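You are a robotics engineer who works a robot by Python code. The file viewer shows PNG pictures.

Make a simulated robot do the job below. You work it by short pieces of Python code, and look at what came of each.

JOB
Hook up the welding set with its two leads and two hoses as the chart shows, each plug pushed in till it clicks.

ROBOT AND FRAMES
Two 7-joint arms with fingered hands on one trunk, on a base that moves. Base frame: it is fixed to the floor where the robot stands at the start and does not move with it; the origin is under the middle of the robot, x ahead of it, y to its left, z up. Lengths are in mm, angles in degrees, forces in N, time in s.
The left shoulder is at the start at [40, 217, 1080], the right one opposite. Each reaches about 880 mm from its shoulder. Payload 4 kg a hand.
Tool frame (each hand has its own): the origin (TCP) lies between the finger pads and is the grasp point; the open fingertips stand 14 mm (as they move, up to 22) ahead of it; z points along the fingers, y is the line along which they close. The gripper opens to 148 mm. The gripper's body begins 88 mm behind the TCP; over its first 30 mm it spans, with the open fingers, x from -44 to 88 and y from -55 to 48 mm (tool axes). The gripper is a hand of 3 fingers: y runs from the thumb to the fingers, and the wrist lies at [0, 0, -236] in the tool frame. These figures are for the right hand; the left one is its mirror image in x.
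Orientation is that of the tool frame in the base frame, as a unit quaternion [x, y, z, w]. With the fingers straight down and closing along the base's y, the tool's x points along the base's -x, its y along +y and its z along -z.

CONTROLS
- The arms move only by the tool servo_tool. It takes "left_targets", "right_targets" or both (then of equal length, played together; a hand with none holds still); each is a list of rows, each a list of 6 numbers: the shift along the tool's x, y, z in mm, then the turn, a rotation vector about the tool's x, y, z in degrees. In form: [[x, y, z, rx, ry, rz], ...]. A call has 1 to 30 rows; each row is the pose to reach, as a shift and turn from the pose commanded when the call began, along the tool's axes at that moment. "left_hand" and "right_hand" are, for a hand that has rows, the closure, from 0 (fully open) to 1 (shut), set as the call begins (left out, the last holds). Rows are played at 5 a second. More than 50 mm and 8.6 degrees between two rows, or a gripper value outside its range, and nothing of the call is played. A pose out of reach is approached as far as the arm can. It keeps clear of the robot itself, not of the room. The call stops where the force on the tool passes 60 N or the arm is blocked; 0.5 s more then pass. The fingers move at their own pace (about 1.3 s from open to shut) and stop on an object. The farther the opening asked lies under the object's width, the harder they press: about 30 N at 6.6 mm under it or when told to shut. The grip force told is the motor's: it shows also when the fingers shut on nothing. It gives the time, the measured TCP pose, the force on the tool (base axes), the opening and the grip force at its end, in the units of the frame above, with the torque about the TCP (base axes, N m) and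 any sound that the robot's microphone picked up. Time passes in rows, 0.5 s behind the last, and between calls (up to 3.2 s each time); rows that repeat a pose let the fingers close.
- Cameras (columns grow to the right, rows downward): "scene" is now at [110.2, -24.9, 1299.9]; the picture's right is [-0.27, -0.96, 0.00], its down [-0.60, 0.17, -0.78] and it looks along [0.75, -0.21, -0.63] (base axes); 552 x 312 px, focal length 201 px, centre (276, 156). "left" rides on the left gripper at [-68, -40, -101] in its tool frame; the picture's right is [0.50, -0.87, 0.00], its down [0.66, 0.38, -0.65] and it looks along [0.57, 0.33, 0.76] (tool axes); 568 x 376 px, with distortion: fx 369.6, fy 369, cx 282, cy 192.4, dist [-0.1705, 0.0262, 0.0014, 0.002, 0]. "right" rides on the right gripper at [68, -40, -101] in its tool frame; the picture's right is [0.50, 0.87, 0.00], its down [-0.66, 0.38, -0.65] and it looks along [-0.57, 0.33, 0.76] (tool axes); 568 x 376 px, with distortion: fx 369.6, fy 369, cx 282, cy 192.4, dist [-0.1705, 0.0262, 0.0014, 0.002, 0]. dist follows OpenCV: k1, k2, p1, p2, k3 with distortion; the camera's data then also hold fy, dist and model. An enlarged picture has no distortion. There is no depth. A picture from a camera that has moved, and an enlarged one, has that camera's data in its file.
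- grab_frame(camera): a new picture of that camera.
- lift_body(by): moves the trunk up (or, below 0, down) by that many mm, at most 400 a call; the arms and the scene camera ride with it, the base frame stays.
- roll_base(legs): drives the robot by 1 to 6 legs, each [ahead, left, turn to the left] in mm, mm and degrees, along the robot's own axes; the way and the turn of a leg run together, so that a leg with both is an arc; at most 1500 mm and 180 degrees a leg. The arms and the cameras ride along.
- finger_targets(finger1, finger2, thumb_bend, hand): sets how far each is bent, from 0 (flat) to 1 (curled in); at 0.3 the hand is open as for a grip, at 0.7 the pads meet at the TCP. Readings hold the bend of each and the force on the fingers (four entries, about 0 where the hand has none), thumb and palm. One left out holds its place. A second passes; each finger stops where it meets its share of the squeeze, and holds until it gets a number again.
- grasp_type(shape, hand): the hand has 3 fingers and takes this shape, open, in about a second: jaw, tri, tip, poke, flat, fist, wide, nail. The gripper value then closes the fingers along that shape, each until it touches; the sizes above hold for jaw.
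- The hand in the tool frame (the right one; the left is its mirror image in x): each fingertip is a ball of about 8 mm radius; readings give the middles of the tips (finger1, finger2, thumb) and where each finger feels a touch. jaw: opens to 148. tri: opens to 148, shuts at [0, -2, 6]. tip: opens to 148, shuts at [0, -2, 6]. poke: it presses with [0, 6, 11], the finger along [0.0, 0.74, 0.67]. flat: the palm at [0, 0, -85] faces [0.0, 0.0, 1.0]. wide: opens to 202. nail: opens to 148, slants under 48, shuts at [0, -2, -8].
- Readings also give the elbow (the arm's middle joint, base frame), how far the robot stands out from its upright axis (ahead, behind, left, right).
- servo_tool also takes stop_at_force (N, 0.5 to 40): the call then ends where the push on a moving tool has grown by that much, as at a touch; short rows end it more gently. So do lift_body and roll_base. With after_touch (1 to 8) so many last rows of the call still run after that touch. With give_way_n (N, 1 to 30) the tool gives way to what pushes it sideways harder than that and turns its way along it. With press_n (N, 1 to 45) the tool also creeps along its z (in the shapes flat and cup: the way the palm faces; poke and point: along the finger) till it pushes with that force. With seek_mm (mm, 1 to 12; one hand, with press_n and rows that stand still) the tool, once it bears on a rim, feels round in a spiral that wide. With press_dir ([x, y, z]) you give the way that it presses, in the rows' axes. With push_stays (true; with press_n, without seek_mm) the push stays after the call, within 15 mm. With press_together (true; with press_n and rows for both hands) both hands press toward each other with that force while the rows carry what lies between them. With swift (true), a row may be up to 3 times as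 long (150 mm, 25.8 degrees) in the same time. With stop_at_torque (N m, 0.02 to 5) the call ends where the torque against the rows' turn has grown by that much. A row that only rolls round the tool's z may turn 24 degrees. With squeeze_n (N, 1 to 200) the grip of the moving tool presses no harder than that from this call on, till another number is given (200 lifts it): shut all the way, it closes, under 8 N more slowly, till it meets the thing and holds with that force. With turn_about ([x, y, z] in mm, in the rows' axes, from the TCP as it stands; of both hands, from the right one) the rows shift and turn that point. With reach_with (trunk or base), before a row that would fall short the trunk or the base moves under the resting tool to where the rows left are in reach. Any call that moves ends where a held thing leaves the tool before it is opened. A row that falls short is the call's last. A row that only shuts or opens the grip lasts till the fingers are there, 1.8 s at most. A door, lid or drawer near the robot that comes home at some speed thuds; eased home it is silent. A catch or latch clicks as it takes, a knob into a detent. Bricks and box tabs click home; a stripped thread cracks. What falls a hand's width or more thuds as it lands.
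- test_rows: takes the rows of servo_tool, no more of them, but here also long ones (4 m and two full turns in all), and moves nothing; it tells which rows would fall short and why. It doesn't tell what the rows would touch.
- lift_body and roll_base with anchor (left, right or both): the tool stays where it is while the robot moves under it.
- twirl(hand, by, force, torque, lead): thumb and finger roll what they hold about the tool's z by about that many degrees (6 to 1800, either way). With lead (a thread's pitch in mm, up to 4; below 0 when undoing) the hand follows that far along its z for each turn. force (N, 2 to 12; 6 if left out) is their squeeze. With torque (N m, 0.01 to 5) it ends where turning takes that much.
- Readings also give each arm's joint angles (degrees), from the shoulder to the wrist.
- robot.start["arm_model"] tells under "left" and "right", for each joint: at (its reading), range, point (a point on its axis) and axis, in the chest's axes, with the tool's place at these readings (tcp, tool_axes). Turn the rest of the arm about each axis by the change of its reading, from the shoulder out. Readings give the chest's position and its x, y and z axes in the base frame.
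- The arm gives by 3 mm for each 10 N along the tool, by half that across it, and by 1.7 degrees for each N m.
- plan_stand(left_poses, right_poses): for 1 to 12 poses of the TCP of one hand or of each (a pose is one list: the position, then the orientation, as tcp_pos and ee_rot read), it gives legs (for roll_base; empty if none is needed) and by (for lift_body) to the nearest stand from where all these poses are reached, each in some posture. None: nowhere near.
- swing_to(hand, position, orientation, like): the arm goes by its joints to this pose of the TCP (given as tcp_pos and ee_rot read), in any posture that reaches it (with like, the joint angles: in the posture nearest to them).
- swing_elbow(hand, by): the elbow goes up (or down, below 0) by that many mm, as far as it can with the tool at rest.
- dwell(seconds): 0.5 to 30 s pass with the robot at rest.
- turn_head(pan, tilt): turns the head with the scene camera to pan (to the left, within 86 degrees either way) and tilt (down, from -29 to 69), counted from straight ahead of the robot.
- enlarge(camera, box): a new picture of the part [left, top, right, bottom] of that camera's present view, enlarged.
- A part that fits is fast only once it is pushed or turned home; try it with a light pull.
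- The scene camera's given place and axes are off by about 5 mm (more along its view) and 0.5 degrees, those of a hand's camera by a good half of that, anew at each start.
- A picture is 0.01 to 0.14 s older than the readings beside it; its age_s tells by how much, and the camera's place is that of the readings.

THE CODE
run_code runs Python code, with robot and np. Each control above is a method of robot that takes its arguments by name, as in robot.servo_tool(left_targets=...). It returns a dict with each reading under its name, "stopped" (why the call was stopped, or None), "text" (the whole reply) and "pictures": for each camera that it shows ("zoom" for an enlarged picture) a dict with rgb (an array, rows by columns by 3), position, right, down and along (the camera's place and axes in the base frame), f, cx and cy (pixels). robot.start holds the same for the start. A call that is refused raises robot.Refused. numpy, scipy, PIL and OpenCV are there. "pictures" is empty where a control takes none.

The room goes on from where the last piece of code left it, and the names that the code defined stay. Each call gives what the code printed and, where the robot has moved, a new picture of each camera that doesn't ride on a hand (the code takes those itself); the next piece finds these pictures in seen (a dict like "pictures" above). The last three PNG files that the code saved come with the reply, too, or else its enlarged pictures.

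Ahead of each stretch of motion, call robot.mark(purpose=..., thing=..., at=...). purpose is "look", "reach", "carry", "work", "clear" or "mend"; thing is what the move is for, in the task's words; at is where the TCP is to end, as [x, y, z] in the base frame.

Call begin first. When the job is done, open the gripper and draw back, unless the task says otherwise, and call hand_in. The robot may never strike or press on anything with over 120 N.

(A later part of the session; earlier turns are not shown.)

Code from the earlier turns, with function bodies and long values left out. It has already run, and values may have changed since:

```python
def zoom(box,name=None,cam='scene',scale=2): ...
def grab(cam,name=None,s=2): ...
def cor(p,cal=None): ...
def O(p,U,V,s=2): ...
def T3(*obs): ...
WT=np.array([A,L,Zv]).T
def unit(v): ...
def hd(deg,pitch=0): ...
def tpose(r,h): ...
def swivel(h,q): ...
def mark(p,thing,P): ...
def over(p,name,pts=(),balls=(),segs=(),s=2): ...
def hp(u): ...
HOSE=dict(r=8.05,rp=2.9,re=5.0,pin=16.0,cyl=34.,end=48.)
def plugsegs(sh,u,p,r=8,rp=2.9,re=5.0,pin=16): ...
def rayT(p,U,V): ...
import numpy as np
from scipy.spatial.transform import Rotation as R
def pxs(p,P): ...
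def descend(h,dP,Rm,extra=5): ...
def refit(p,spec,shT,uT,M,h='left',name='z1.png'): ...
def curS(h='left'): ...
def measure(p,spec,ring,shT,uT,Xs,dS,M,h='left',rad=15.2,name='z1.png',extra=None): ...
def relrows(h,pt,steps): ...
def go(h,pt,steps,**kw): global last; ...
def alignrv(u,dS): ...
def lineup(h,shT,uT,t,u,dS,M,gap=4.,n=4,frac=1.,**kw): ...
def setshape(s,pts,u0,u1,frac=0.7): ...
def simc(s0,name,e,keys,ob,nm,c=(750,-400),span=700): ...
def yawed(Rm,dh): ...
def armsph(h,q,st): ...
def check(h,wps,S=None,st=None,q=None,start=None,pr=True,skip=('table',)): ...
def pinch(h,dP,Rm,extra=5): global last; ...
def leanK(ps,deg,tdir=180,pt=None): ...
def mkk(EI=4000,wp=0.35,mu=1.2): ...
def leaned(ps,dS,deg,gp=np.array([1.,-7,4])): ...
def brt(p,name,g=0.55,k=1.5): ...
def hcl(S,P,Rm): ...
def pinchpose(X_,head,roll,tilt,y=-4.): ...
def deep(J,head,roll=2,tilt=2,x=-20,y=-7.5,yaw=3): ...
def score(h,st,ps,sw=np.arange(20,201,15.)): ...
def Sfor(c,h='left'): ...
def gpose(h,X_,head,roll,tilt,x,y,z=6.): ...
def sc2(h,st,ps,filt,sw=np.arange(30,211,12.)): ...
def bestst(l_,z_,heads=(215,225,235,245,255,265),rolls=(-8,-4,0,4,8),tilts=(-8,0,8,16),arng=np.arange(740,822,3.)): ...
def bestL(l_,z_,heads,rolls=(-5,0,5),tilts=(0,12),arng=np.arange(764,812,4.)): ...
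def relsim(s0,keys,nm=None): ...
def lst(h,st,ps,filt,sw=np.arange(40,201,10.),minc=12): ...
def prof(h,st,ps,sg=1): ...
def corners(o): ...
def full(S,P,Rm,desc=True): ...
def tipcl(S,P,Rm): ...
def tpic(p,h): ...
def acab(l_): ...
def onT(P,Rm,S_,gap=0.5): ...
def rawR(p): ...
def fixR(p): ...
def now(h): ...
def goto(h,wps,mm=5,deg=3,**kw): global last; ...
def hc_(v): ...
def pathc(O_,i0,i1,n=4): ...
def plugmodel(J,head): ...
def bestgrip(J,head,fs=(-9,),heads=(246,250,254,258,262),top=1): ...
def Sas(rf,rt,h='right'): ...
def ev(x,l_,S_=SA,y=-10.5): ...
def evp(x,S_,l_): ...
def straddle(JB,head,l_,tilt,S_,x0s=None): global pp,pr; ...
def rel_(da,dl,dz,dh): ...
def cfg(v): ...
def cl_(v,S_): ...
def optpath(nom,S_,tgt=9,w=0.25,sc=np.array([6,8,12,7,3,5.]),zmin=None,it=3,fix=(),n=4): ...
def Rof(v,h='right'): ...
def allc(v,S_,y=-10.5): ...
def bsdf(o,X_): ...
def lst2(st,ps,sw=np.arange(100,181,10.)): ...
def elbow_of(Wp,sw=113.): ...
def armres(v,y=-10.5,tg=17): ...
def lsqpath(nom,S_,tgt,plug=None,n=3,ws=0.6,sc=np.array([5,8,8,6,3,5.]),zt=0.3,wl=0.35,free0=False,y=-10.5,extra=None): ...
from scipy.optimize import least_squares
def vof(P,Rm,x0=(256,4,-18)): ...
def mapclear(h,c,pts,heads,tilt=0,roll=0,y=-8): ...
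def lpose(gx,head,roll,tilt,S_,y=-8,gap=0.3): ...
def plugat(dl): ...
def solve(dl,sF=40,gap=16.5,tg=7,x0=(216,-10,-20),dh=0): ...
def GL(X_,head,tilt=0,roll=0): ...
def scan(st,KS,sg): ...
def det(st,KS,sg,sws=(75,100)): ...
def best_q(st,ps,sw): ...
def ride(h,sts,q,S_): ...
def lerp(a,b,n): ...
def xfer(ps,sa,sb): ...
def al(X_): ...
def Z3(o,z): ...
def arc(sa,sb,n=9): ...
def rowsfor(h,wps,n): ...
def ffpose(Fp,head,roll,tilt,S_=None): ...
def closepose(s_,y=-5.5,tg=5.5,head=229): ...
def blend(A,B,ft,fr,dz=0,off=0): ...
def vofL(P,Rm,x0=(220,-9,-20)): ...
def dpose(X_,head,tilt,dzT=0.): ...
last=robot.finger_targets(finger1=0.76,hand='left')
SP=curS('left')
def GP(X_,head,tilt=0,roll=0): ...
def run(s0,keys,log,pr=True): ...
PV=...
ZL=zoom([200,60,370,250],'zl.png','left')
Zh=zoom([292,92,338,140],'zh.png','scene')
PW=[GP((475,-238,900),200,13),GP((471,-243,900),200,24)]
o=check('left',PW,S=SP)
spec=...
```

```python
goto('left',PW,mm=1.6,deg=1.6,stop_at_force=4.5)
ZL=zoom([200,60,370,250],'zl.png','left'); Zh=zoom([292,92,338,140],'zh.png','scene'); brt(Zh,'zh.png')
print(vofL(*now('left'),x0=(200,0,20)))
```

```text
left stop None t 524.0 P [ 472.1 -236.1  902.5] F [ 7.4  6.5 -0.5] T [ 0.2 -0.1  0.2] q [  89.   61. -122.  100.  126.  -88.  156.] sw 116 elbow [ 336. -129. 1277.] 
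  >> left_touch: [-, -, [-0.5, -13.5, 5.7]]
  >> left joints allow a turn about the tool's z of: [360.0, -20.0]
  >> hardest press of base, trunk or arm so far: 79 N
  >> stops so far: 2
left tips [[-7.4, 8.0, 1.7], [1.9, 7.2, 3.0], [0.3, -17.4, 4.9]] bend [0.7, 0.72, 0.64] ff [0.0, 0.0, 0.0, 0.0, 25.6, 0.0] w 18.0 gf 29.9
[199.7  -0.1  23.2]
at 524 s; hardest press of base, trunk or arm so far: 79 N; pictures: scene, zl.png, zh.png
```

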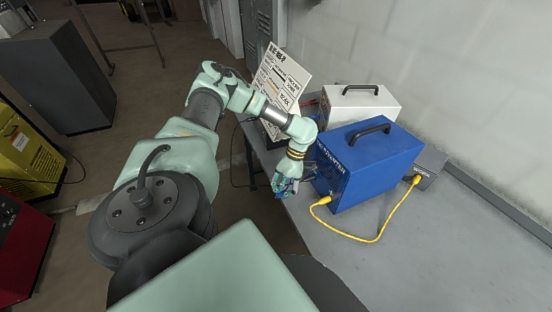

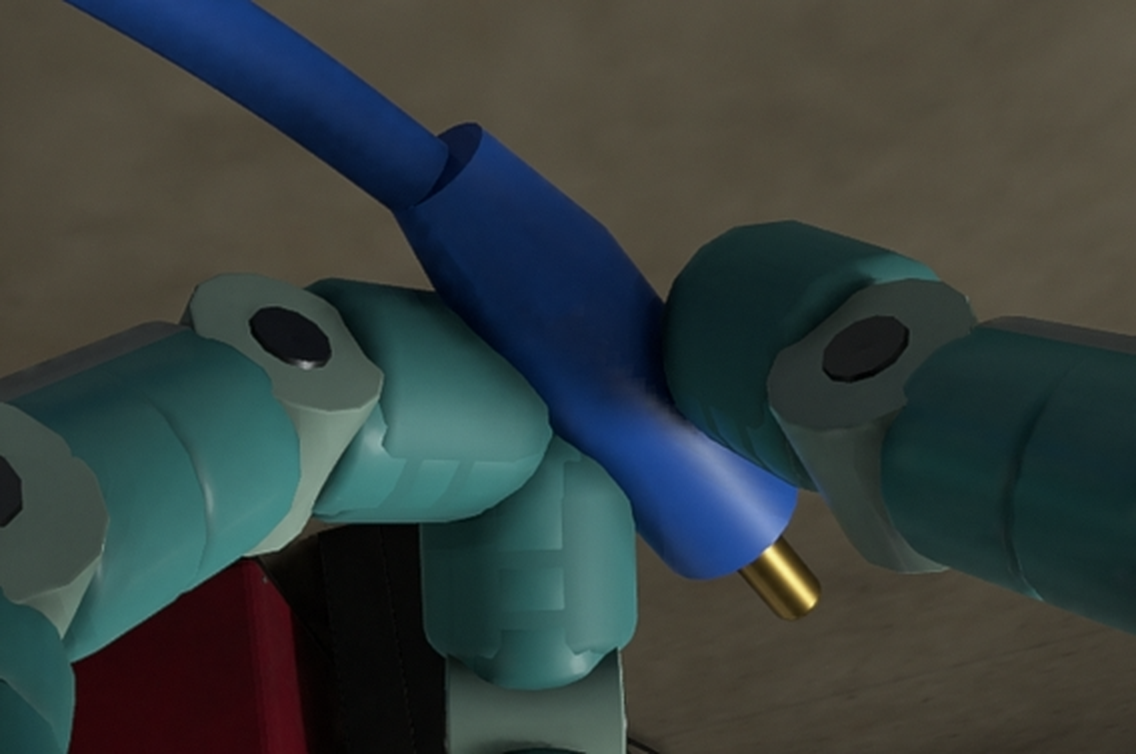

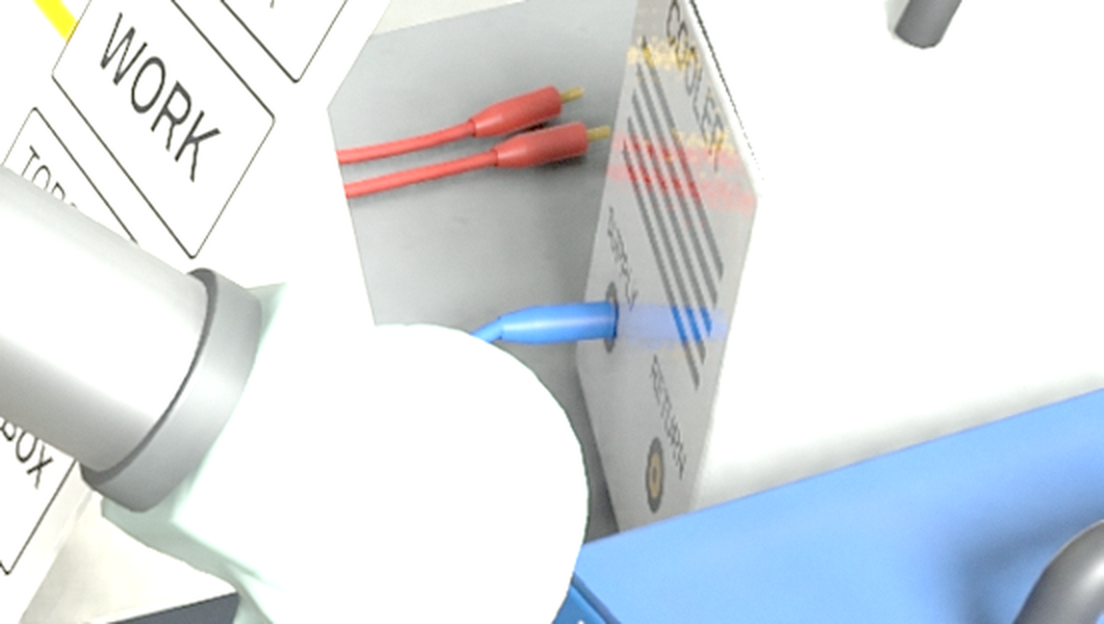

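```python
import cv2
from scipy.spatial import ConvexHull
def projT(p,X_):
    "table points -> display px of an undistorted (enlarged) picture"
    D=np.atleast_2d(X_)@WT.T-np.array(p['position']); zc=D@np.array(p['along'])
    return np.c_[(p['cx']+p['f']*(D@np.array(p['right']))/zc+0.5)*2-0.5,(p['cy']+p['f']*(D@np.array(p['down']))/zc+0.5)*2-0.5]
_th=np.linspace(0,2*np.pi,90,endpoint=False)[:,None]
def circ(c,u,r):
    e1=unit(np.cross(u,[.1,.2,1])); e2=np.cross(u,e1); nn=e1*np.cos(_th)+e2*np.sin(_th); return c+r*nn,nn
def hulld(pts,q):
    H=ConvexHull(pts).equations; return (np.array(q,float)@H[:,:2].T+H[:,2]).max(1)
def polyd(pl,q):
    A,B=pl[:-1],pl[1:]; out=[]
    for x in np.array(q,float):
        t=np.clip(((x-A)*(B-A)).sum(1)/((B-A)**2).sum(1),0,1); out.append(np.linalg.norm(A+t[:,None]*(B-A)-x,axis=1).min())
    return np.array(out)
def sres(p,sp,sh,u,M):
    cm=al(p['position']); r=[]
    Cb=[circ(sh+u*s_,u,r_) for s_,r_ in ((-M['end'],M['re']),(-M['cyl'],M['r']),(0,M['r']))]
    if sp.get('body'): r.append(hulld(projT(p,np.vstack([c[0] for c in Cb])),sp['body']))
    if sp.get('pin'): r.append(hulld(projT(p,np.vstack([circ(sh+u*s_,u,r_)[0] for s_,r_ in ((-5,M['rp']),(M['pin']-0.7,M['rp']),(M['pin'],M['rp']-0.7))])),sp['pin']))
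    for k,c in (('rear',Cb[0]),('ring',Cb[1]),('sh',Cb[2])):
        if sp.get(k):
            vis=((cm-c[0])*c[1]).sum(1); i0=np.argmax(vis); idx=(i0+np.arange(-27,28))%90
            r.append(polyd(projT(p,c[0][idx]),sp[k]))
    for k,s_ in (('tip',M['pin']-0.3),):
        if sp.get(k): r.append((projT(p,sh+u*s_)-np.array(sp[k],float)).ravel())
    return np.concatenate(r)
def sfit(specs,sh0,u0,M=HOSE,prior=10,names=None,sig=1.5):
    u0=unit(u0); e1=unit(np.cross(u0,[0,0,1.])); e2=np.cross(e1,u0)
    un=lambda v:(v[:3],unit(u0+e1*v[3]+e2*v[4]))
    f=lambda v:np.concatenate([sres(p,sp,*un(v),M)/sig for p,sp in specs]+[(v[:3]-sh0)/prior,v[3:]/0.5])
    best=min([least_squares(f,np.r_[sh0,0,k],x_scale=[1,1,1,.03,.03],loss='soft_l1') for k in (-0.15,0,0.15)],key=lambda s:s.cost)
    sh,u=un(best.x); print('res px',np.concatenate([sres(p,sp,sh,u,M) for p,sp in specs]).round(0).astype(int).tolist(),'sd',np.round(np.sqrt(np.diag(np.linalg.inv(best.jac.T@best.jac)))*[1,1,1,57,57],1).tolist())
    for (p,_),nm in zip(specs,names or []): over(p,nm,segs=plugsegs(sh,u,p,M['r'],M['rp'],M['re'],M['pin']))
    return sh,u
def hfit(p,sp,shT,uT,M=HOSE,h='left',name='z1.png'):
    P_,R_=tpic(p,h); sh,u=sfit([(p,sp)],P_+R_@shT,R_@uT,M,names=[name]); a,b=R_.T@(sh-P_),R_.T@u
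    print('sh',sh.round(1),hp(u),'| tool sh',a.round(1),'J',(a-48*b).round(1),'yaw %.1f prelean %.1f'%(np.degrees(np.arctan2(-b[1],b[0])),np.degrees(np.arcsin(b[2])))); return a,b
sp={'body':[(410,235),(432,279),(655,550),(680,572),(700,580),(735,572),(775,542),(795,505),(650,287),(625,253),(600,222),(545,176),(495,134),(472,123),(448,130)],'rear':[(482,135),(470,162),(445,187),(415,205)],'pin':[(755,590),(775,612),(795,620),(812,610),(820,592),(800,562),(785,543)]}
shT,uT=hfit(ZL,sp,np.array([20,-6,7.]),unit(np.array([1,-0.08,0.1])))
```

```text
res px [-3, -1, -2, -3, 2, 3, 3, 1, -2, -1, -2, 0, 1, 0, 1, -1, -2, -1, -1, -1, -1, -1, 2, 0, 0, 0] sd [0.5, 0.1, 0.3, 0.2, 0.5]
sh [ 453.6 -251.8  903. ] (204.8, 20.9) | tool sh [21.6 -8.2 10.2] J [-26.2  -4.2   8.4] yaw 4.7 prelean 2.2
at 524 s; hardest press of base, trunk or arm so far: 79 N; pictures: z1.png
```

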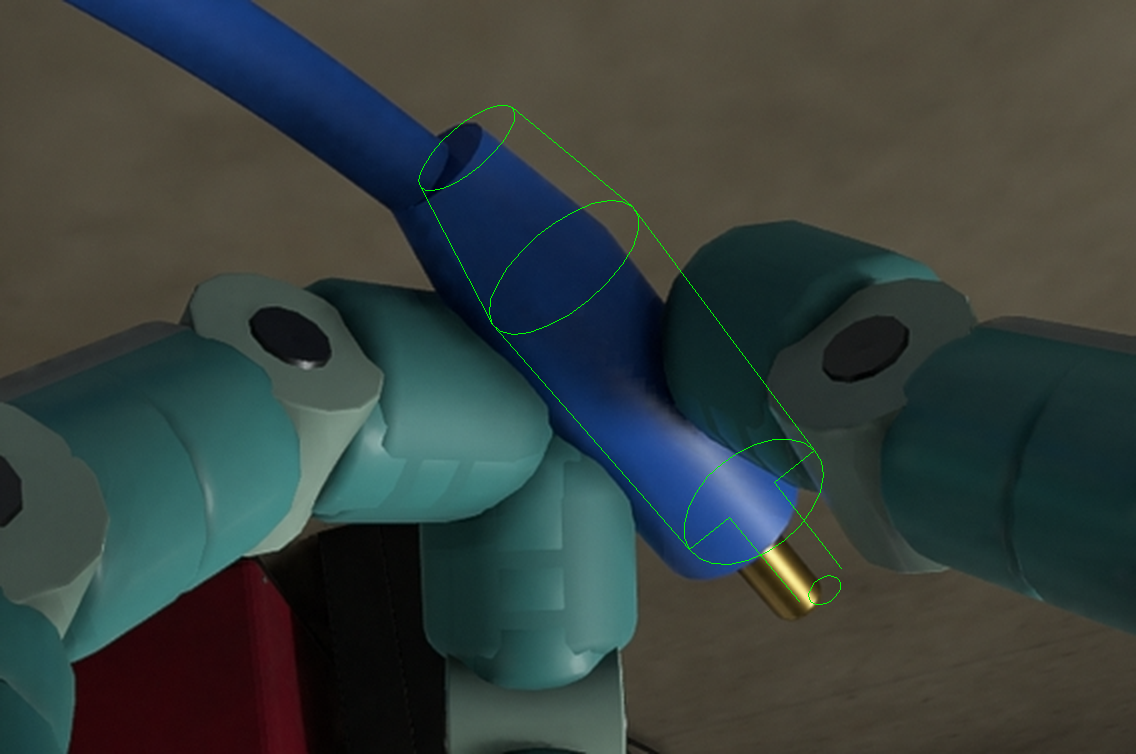

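```python
_sfit0=sfit
def sfit(specs,sh0,u0,M=HOSE,prior=10,names=None,sig=1.5):
    sh,u=_sfit0([(cor(p),sp) for p,sp in specs],sh0,u0,M,prior,None,sig)
    for (p,_),nm in zip(specs,names or []): over(p,nm,segs=plugsegs(sh,u,p,M['r'],M['rp'],M['re'],M['pin']))
    return sh,u
shT,uT=hfit(ZL,sp,np.array([20,-6,7.]),unit(np.array([1,-0.08,0.1])))
print(tpose(last,'left')[0],now('left')[0])
```

```text
res px [-3, -1, -2, -3, 2, 3, 3, 1, -2, -1, -2, 0, 1, 0, 1, -1, -2, -1, -1, -1, -1, -1, 2, 0, 0, 0] sd [0.5, 0.1, 0.3, 0.2, 0.5]
sh [ 453.  -249.   903.5] (204.8, 20.9) | tool sh [21.4 -5.4  9.6] J [-26.4  -1.4   7.7] yaw 4.7 prelean 2.2
[ 472.1 -236.1  902.5] [ 473.3 -236.1  903.9]
at 524 s; hardest press of base, trunk or arm so far: 79 N; pictures: z1.png
```

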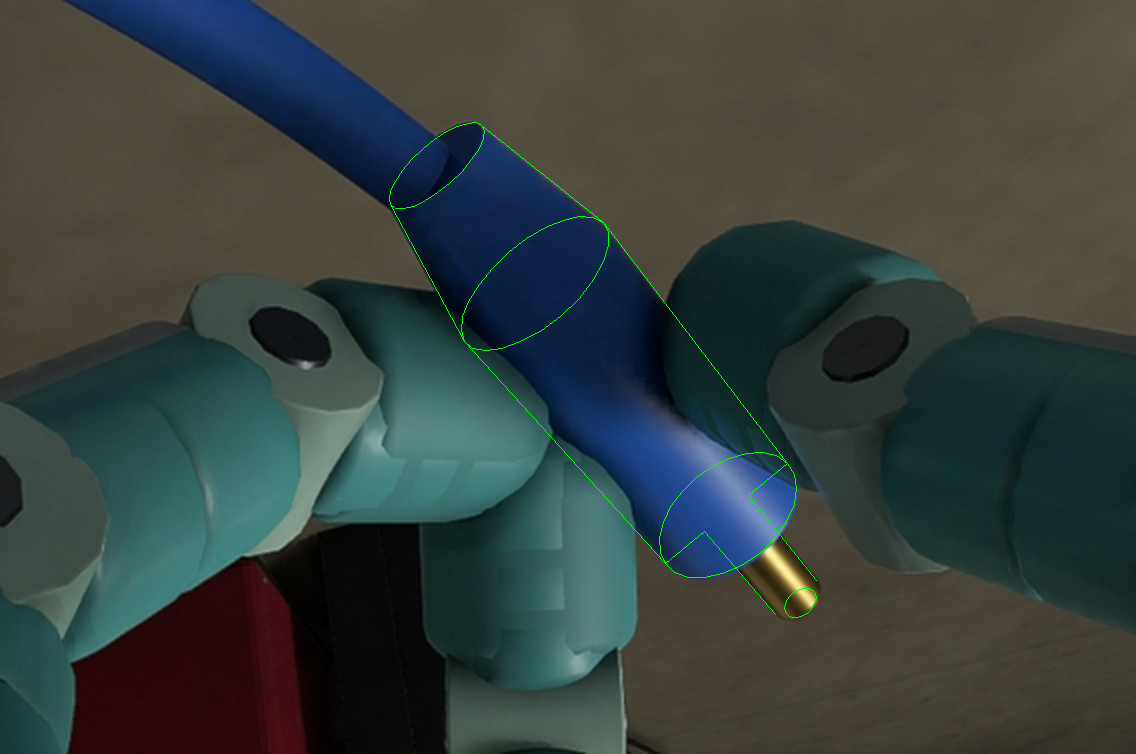

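```python
PX=[GP((471.5,-241,897),207,31)]
o=check('left',PX,S=SP)
if o['ok'] and o['hand'][0]>12:
    mark('work','blue hose plug: pivot it in the grip',PX[0][0])
    goto('left',PX,mm=3,deg=2.5,hold=3,squeeze_n=16)
    print(last.get('left_touch'))
    ZL=zoom([200,60,370,250],'zl.png','left')
```

```text
check {'err': 0.0, 'arm': (30.5, 'inverter', 12, 2), 'hand': (18.7, 'inverter', 32, 2), 'marg': 17} [  87.   57. -124.   89.  139.  -93.  154.] sw 119
left stop stopped in row 7 (left hand): the held thing left the tool; the commanded pose is now the measured one t 525.7 P [ 466.7 -239.   900.4] F [-0.  -0.2 -0.4] T [ 0.  0. -0.] q [  87.   58. -124.   91.  138.  -92.  154.] sw 119 elbow [ 353. -136. 1266.] 
  >> left_mean force: [0.79, 0.1, -0.04]
  >> right_mean force: [-0.57, 1.63, 0.23]
  >> left joints allow a turn about the tool's z of: [360.0, -30.0]
  >> hardest press of base, trunk or arm so far: 79 N
  >> stops so far: 2
  >> stopped in row 7 (left hand): the held thing left the tool; the commanded pose is now the measured one
left tips [[-9.8, 5.2, 7.1], [4.2, 2.2, 6.6], [-0.4, -11.8, 6.0]] bend [0.68, 0.71, 0.69] ff [0.0, 0.0, 0.1, 0.0, 0.1, 0.0] w 1.5 gf 0.1
None
at 526 s; hardest press of base, trunk or arm so far: 79 N; pictures: scene, zl.png
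```

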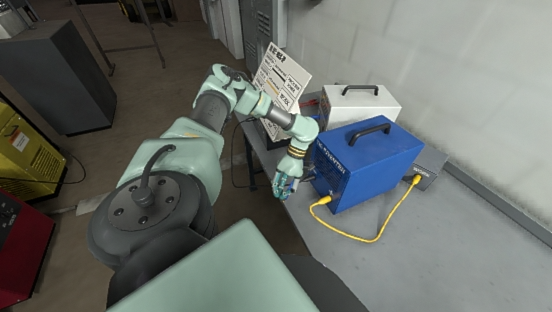

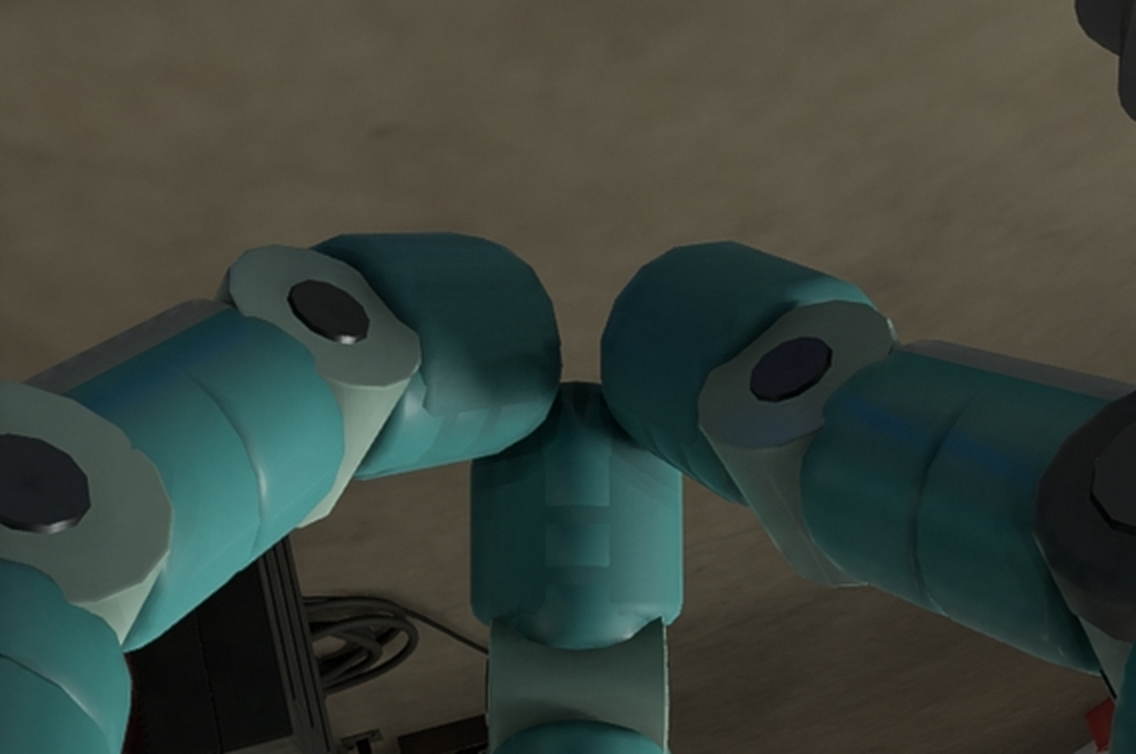

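```python
print(last['text'][-300:])
Zs=zoom([250,120,350,220],'zs.png','scene'); Zh=zoom([292,92,338,140],'zh.png','scene'); brt(Zh,'zh.png'); L3=grab('left'); brt(L3,'l3.png')
```

```text
30.7, 1293.1]
chest axes: [[0.9965, -0.0841, -0.003], [0.0841, 0.9965, 0.0001], [0.0029, -0.0004, 1.0]]
head pan, tilt: [52.0, 45.1]
hardest press of base, trunk or arm so far: 79 N
stops so far: 2
stopped in row 7 (left hand): the held thing left the tool; the commanded pose is now the measured one
at 526 s; hardest press of base, trunk or arm so far: 79 N; pictures: zs.png, zh.png, l3.png
```

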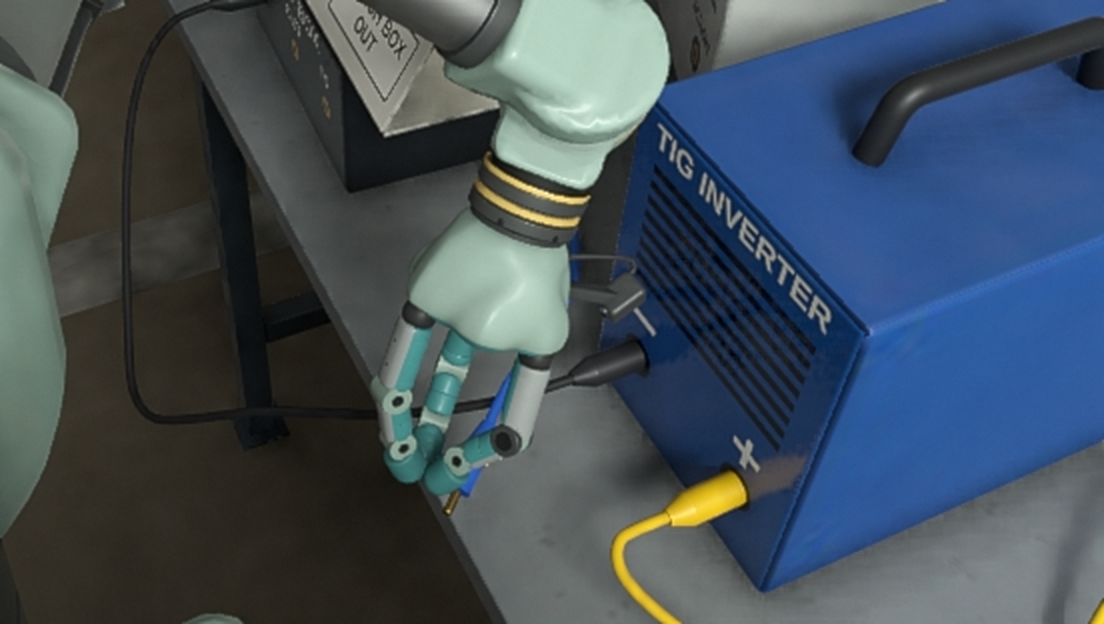

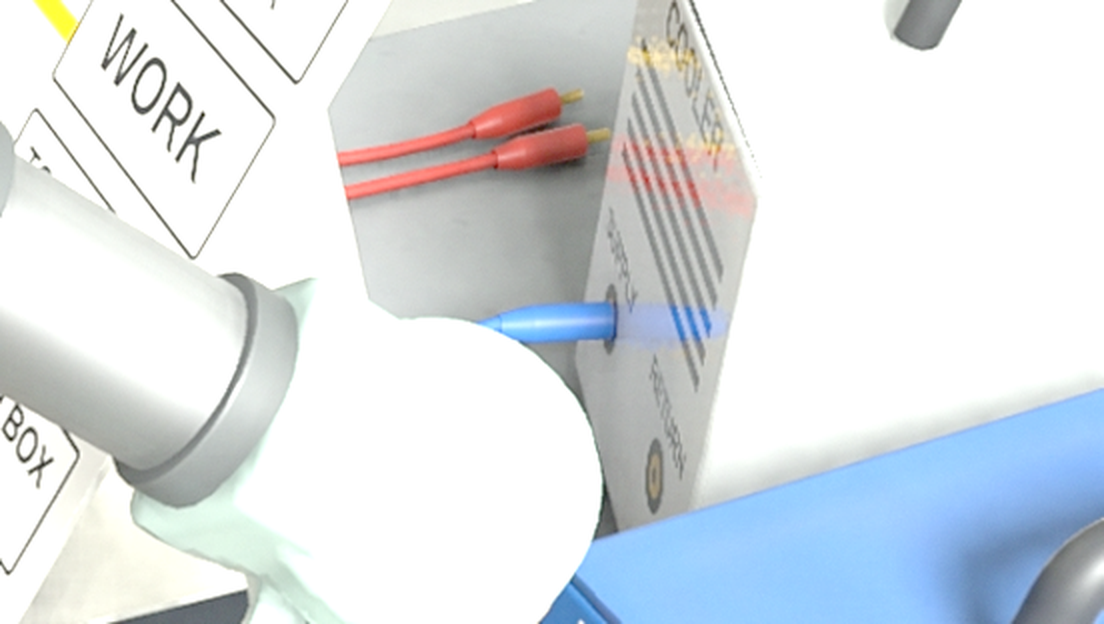

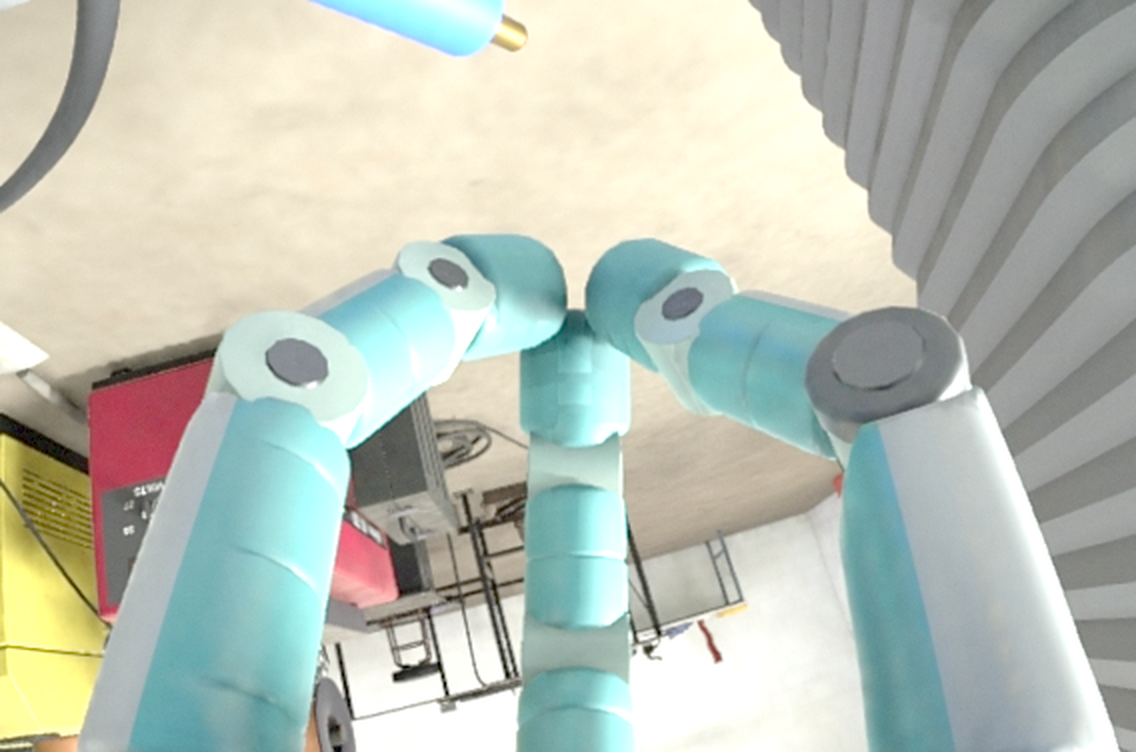

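```python
Zs=zoom([280,172,306,198],'zs.png','scene'); ZL=zoom([130,0,290,70],'zl.png','left')
print(T3(O(Zs if False else L3,524,36),O(zoom([250,120,350,220]),448,514)))
```

```text
(array([ 479.4, -244.9,  840.4]), [0.4, 0.4])
at 526 s; hardest press of base, trunk or arm so far: 79 N; pictures: zs.png, zl.png
```

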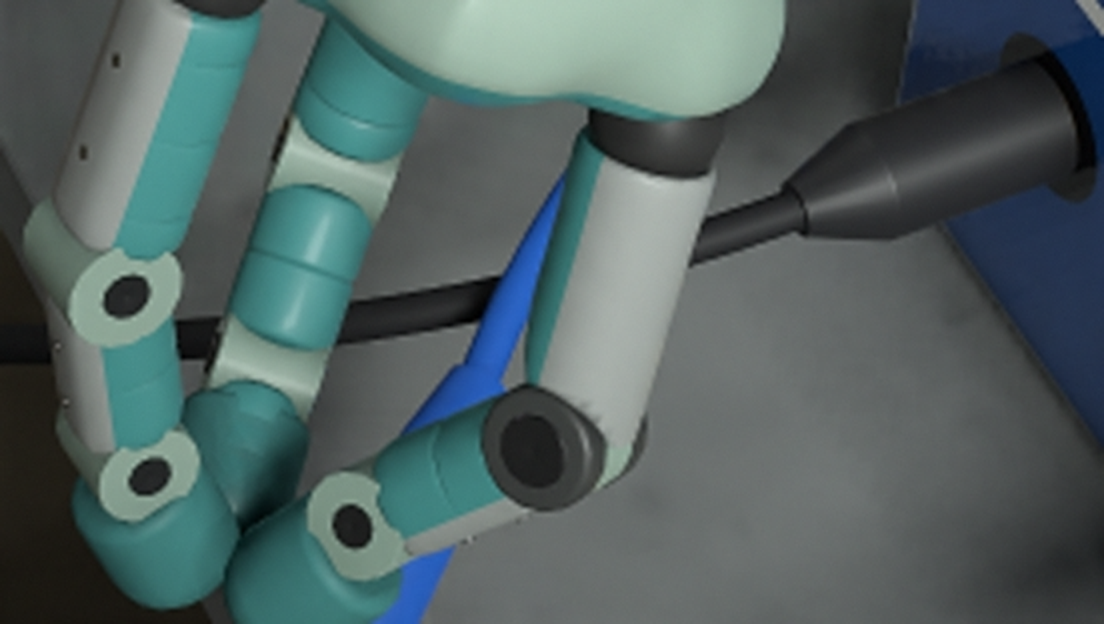

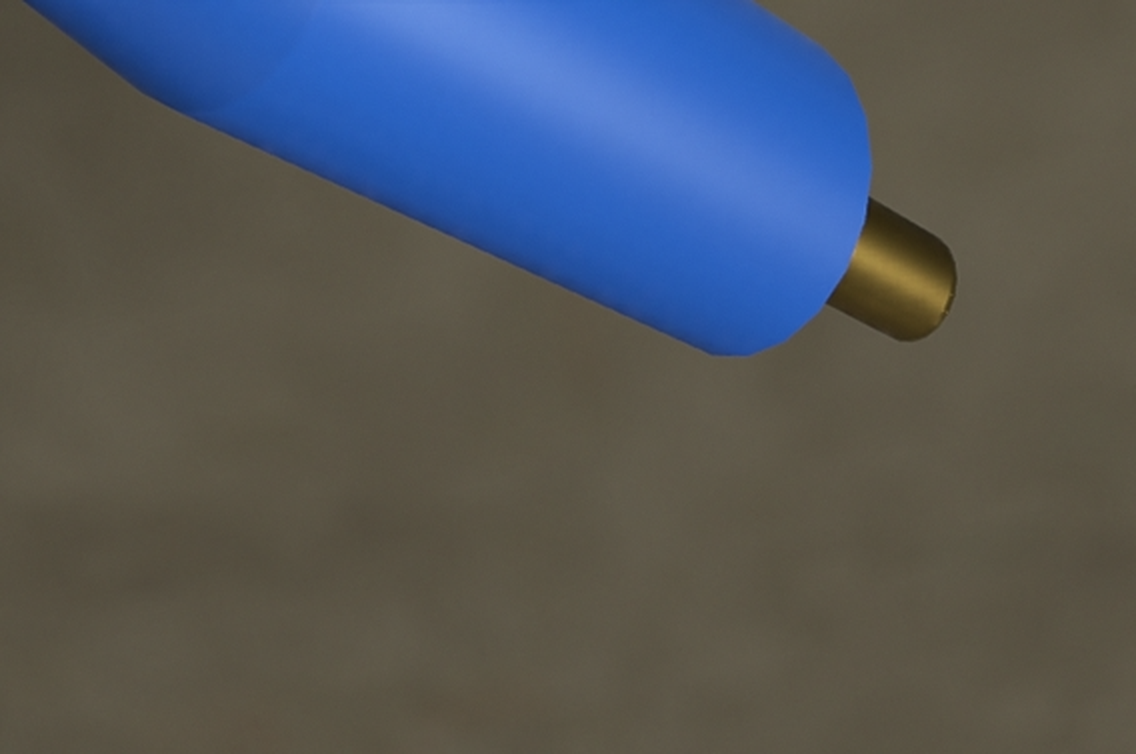

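```python
Zs2=zoom([272,180,302,210],'zs2.png','scene')
spL={'body':[(60,30),(110,69),(200,122),(400,212),(600,303),(712,353),(760,352),(810,318),(860,232),(872,160),(850,78),(810,38),(775,13)],'ring':[(225,108),(270,72),(305,20)],'pin':[(860,320),(900,341),(935,330),(957,280),(940,240),(900,213)]}
sh,u=sfit([(ZL,spL)],np.array([490,-233,843.]),hd(228)+[0,0,-0.2],names=['o1.png']); print(sh,hp(u),'J',sh-48*u,'tip',sh+16*u)
over(Zs2,'o2.png',segs=plugsegs(sh,u,Zs2,8.05,2.9,5,16))
```

```text
res px [1, 1, -1, -2, -2, -1, 1, 0, 0, 2, 0, -1, 0, 1, 2, -1, -1, -1, 2, 3, 0, 2] sd [0.4, 0.1, 0.4, 0.2, 0.2]
[ 489.7 -233.7  843.3] (219.0, -14.3) J [ 525.9 -204.4  855.2] tip [ 477.7 -243.5  839.4]
at 526 s; hardest press of base, trunk or arm so far: 79 N; pictures: zs2.png, o1.png, o2.png
```

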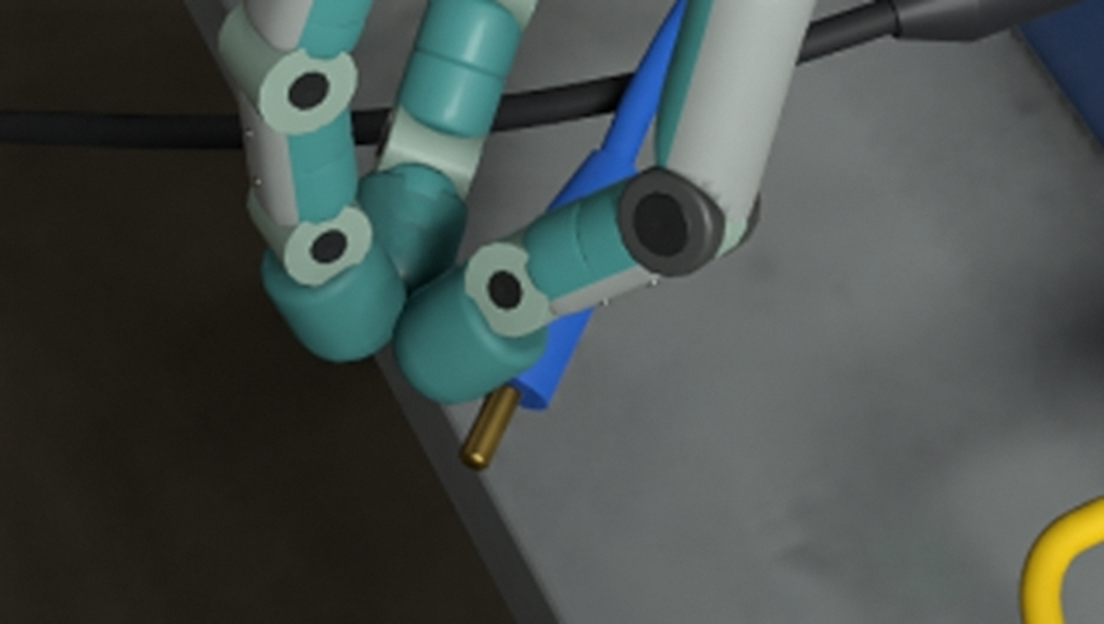

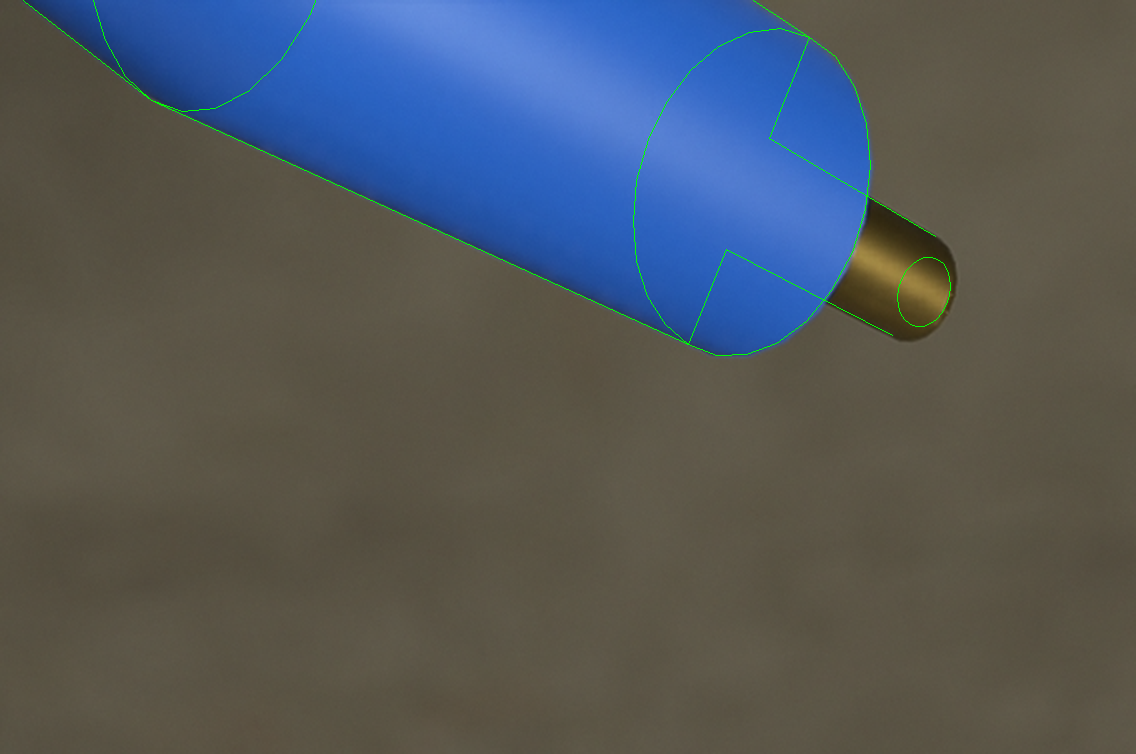

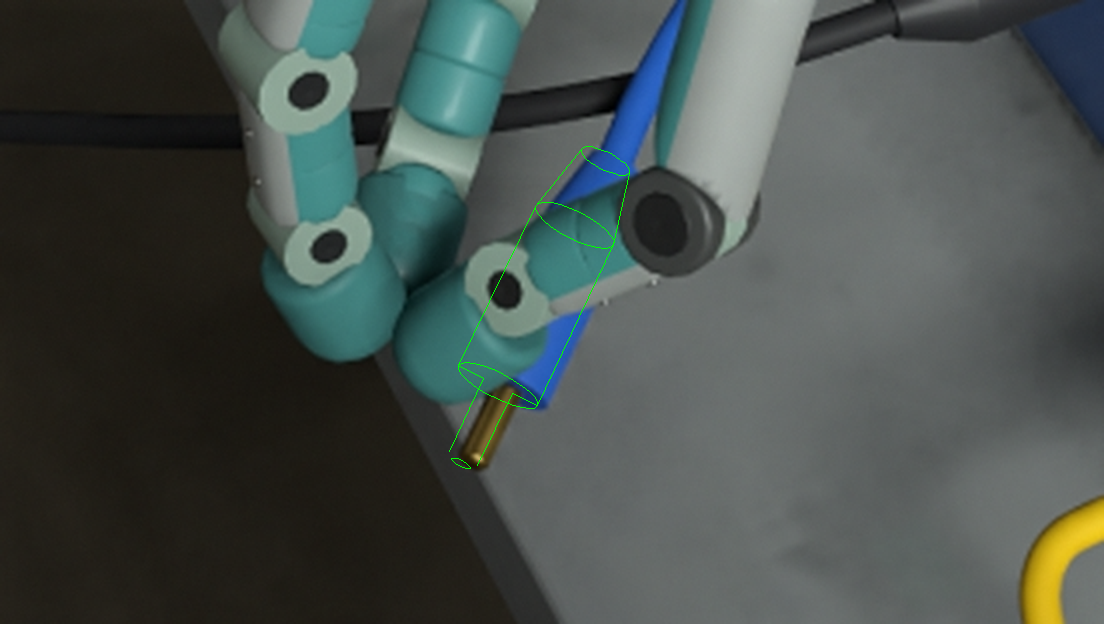

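```python
shB,uB=sh.copy(),u.copy(); JB=shB-48*uB
pl2=np.array([(890,18),(805,45),(620,93),(560,104),(495,113),(370,127),(240,131),(120,130),(0,126)],float)
Z2c=cor(Zs2); cab=[]
for U,V in [(97,0),(90,60),(72,115),(40,165),(0,198)]:
    o_,d_=rayT(L3,U,V); ts=np.linspace(60,420,721); Xs_=o_+ts[:,None]*d_; dd=polyd(pl2,projT(Z2c,Xs_)); i=np.argmin(dd); print(Xs_[i].round(0),dd[i].round(1),projT(Z2c,Xs_[i]).round(0)); cab.append(Xs_[i])
for U,V in pl2[:6]:
    o_,d_=rayT(Zs2,U,V); print((U,V),[(o_+d_*(l_-o_[1])/d_[1]).round(0).tolist() for l_ in (-200,-193,-186)])
```

```text
[ 510. -174.  840.] 0.3 [[455. 118.]]
[ 493. -163.  833.] 0.4 [[355. 127.]]
[ 473. -147.  823.] 0.2 [[230. 131.]]
[ 446. -120.  805.] 0.0 [[ 56. 128.]]
[ 438. -101.  803.] 48.9 [[-15.  79.]]
(np.float64(890.0), np.float64(18.0)) [[589.0, -200.0, 860.0], [594.0, -193.0, 849.0], [599.0, -186.0, 838.0]]
(np.float64(805.0), np.float64(45.0)) [[570.0, -200.0, 862.0], [575.0, -193.0, 851.0], [580.0, -186.0, 840.0]]
(np.float64(620.0), np.float64(93.0)) [[530.0, -200.0, 869.0], [535.0, -193.0, 858.0], [539.0, -186.0, 847.0]]
(np.float64(560.0), np.float64(104.0)) [[518.0, -200.0, 872.0], [522.0, -193.0, 861.0], [526.0, -186.0, 850.0]]
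(np.float64(495.0), np.float64(113.0)) [[504.0, -200.0, 877.0], [508.0, -193.0, 866.0], [512.0, -186.0, 855.0]]
(np.float64(370.0), np.float64(127.0)) [[479.0, -200.0, 886.0], [482.0, -193.0, 876.0], [486.0, -186.0, 865.0]]
at 526 s; hardest press of base, trunk or arm so far: 79 N; pictures: none, as the robot has not moved
```

```python
blk_=np.array([(640,-203,860),(589,-200,860),(565,-196,855),(541,-188,850),(510,-174,840),(493,-163,833),(473,-147,823),(446,-120,805),(410,-60,775)],float)
blk_=np.vstack([np.linspace(a_,b_,8,endpoint=False) for a_,b_ in zip(blk_[:-1],blk_[1:])])
def airgrip(s_,pre,roll,yaw=0,y=-8,z=4.5):
    "hand pose with the plug's point s_ at tool (0,y,z); plug nose-down by pre in the hand; hand rolled about the plug's axis"
    h_,p_=hp(uB); P,Rm=gpose('left',(0,0,0),h_-yaw,0,pre+p_,0,0,0); Rm=R.from_rotvec(uB*np.radians(roll)).as_matrix()@Rm
    return JB+s_*uB-Rm@np.array([0,y,z]),Rm
SO=Sfor(0.77,'left'); SA=Sas(15,29,'left')
def cabclear(ps,S_): return round(float((np.linalg.norm((ps[0]+S_[:,:3]@ps[1].T)[:,None]-blk_[None],axis=2)-S_[:,3:4]-1.5-4).min()),1)
for pre in (16,22):
    for roll in (-8,0,8,16):
        for yaw in (0,6):
            ps=airgrip(17,pre,roll,yaw); o=check('left',[(ps[0]-ps[1][:,2]*30,ps[1]),ps],S=SO,pr=False); q=o['q'][-1]
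            print(pre,roll,yaw,'err',o['err'],'j7',round(q[6]),'sw',round(swivel('left',q)),'arm',o['arm'][0],'hand',o['hand'][:3],'cab',cabclear(ps,SO),cabclear(ps,SA))
```

```text
16 -8 0 err 30.8 j7 166 sw 128 arm 41.0 hand (11.4, 'inverter', 32) cab -2.3 4.6
16 -8 6 err 18.2 j7 168 sw 127 arm 40.4 hand (9.2, 'inverter', 32) cab -3.5 3.2
16 0 0 err 8.3 j7 168 sw 130 arm 43.2 hand (20.4, 'inverter', 32) cab -4.7 2.3
16 0 6 err 0.2 j7 168 sw 125 arm 42.8 hand (19.4, 'inverter', 32) cab -5.6 1.1
16 8 0 err 0.0 j7 162 sw 117 arm 45.3 hand (22.9, 'inverter', 32) cab -6.3 0.1
16 8 6 err 0.0 j7 156 sw 117 arm 45.1 hand (22.7, 'inverter', 32) cab -7.0 -0.8
16 16 0 err 0.2 j7 146 sw 118 arm 45.4 hand (23.9, 'inverter', 32) cab -7.7 -1.8
16 16 6 err 0.0 j7 140 sw 118 arm 45.4 hand (23.7, 'inverter', 32) cab -8.0 -2.5
22 -8 0 err 19.0 j7 166 sw 128 arm 38.5 hand (0.8, 'inverter', 32) cab -3.6 2.9
22 -8 6 err 8.1 j7 167 sw 127 arm 37.7 hand (-2.3, 'inverter', 32) cab -5.0 1.4
22 0 0 err 0.1 j7 167 sw 118 arm 41.0 hand (11.5, 'inverter', 32) cab -5.6 0.6
22 0 6 err 0.1 j7 162 sw 118 arm 41.9 hand (8.6, 'inverter', 32) cab -6.4 -0.6
22 8 0 err 0.1 j7 154 sw 117 arm 43.3 hand (19.7, 'inverter', 32) cab -7.5 -1.4
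22 8 6 err 0.1 j7 150 sw 117 arm 43.0 hand (18.5, 'inverter', 32) cab -8.2 -2.3
22 16 0 err 0.1 j7 140 sw 118 arm 43.7 hand (22.7, 'inverter', 32) cab -10.5 -4.0
22 16 6 err 0.0 j7 135 sw 117 arm 43.5 hand (22.3, 'inverter', 32) cab -10.8 -4.3
at 526 s; hardest press of base, trunk or arm so far: 79 N; pictures: none, as the robot has not moved
```

```python
SO=Sfor(0.79,'left')
PG=airgrip(17,19,5,2,y=-6); PH=(PG[0]-PG[1][:,2]*26,PG[1])
o=check('left',[PH,PG],S=SO); print(cabclear(PG,SO))
if o['ok'] and o['hand'][0]>10:
    mark('mend','blue hose plug (slipped): take it again',PG[0])
    goto('left',[PH],mm=9,deg=4,hold=1,left_hand=0.79,squeeze_n=30)
    ZL=zoom([200,40,370,230],'zl.png','left')
```

```text
check {'err': 0.2, 'arm': (43.8, 'inverter', 12, 0), 'hand': (19.8, 'inverter', 32, 2), 'marg': 9} [  82.   66. -119.  100.  103.  -62.  162.] sw 117
-5.0
left stop None t 527.9 P [ 512.6 -208.1  879.2] F [ 0.9 -0.1 -0.4] T [ 0.  0. -0.] q [  85.   69. -118.  103.  105.  -66.  163.] sw 114 elbow [ 281. -115. 1267.] 
  >> left joints allow a turn about the tool's z of: [330.0, -10.0]
  >> hardest press of base, trunk or arm so far: 79 N
  >> stops so far: 2
left tips [[-19.2, 11.5, 6.7], [21.0, 11.6, 5.5], [0.0, -23.7, 5.8]] bend [0.62, 0.61, 0.62] ff [0.0, 0.0, 0.0, 0.0, 0.0, 0.1] w 30.9 gf 0.0
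at 528 s; hardest press of base, trunk or arm so far: 79 N; pictures: scene, zl.png
```

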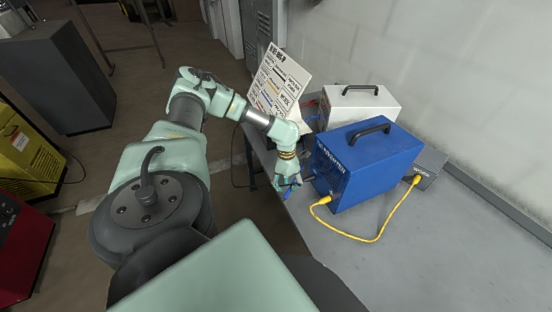

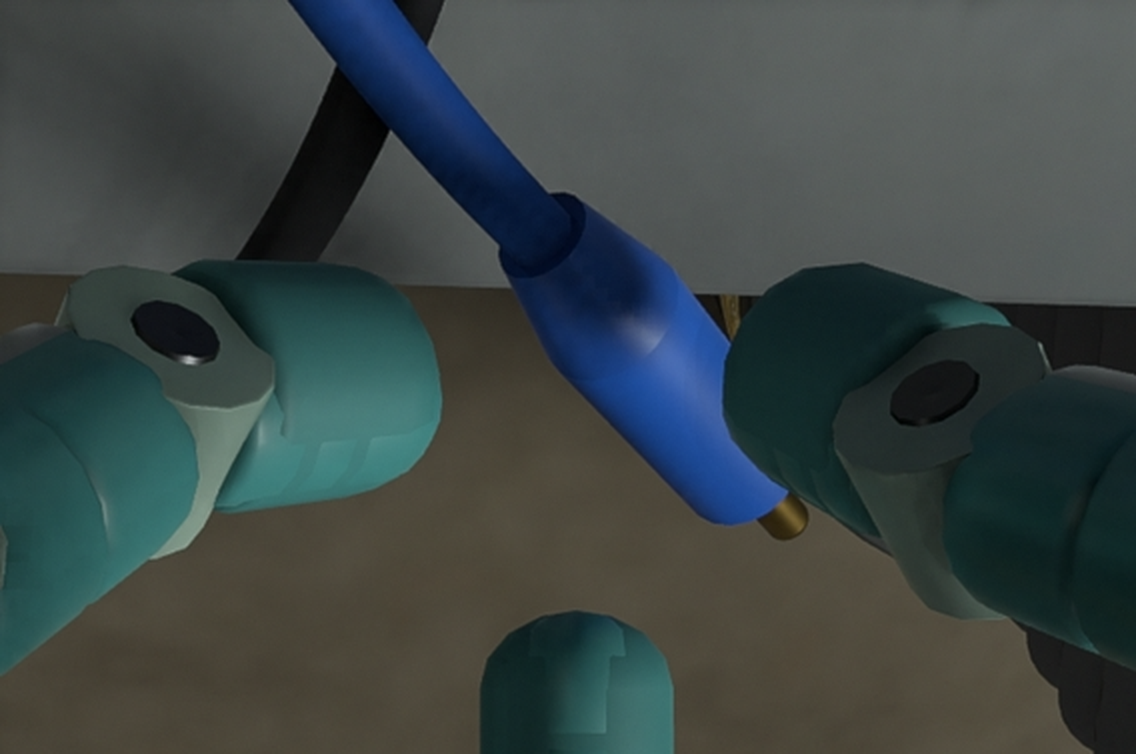

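```python
sp={'body':[(500,258),(520,302),(553,364),(600,411),(650,461),(695,508),(722,524),(750,521),(780,501),(715,322),(695,296),(672,267),(630,238),(585,204),(565,193)],'rear':[(584,215),(572,252),(545,272),(520,276)],'ring':[(610,378),(655,348),(676,305)],'pin':[(768,532),(787,540),(803,531),(809,516),(799,500)]}
Pn,Rn=now('left')
shT,uT=hfit(ZL,sp,Rn.T@(shB-Pn),Rn.T@uB)
print(shB,hp(uB))
```

```text
res px [0, 1, 0, -1, -3, -2, 0, 1, 0, 1, 1, 0, -2, -1, 0, 1, 0, -1, 0, -1, 2, 0, 1, 2, 2, 2, 1] sd [0.5, 0.3, 0.6, 0.2, 0.3]
sh [ 489.5 -235.3  840.6] (219.4, -13.9) | tool sh [30.9 -6.5 43.4] J [-14.6  -4.5  28.1] yaw 2.5 prelean 18.6
[ 489.7 -233.7  843.3] (219.0, -14.3)
at 528 s; hardest press of base, trunk or arm so far: 79 N; pictures: z1.png
```

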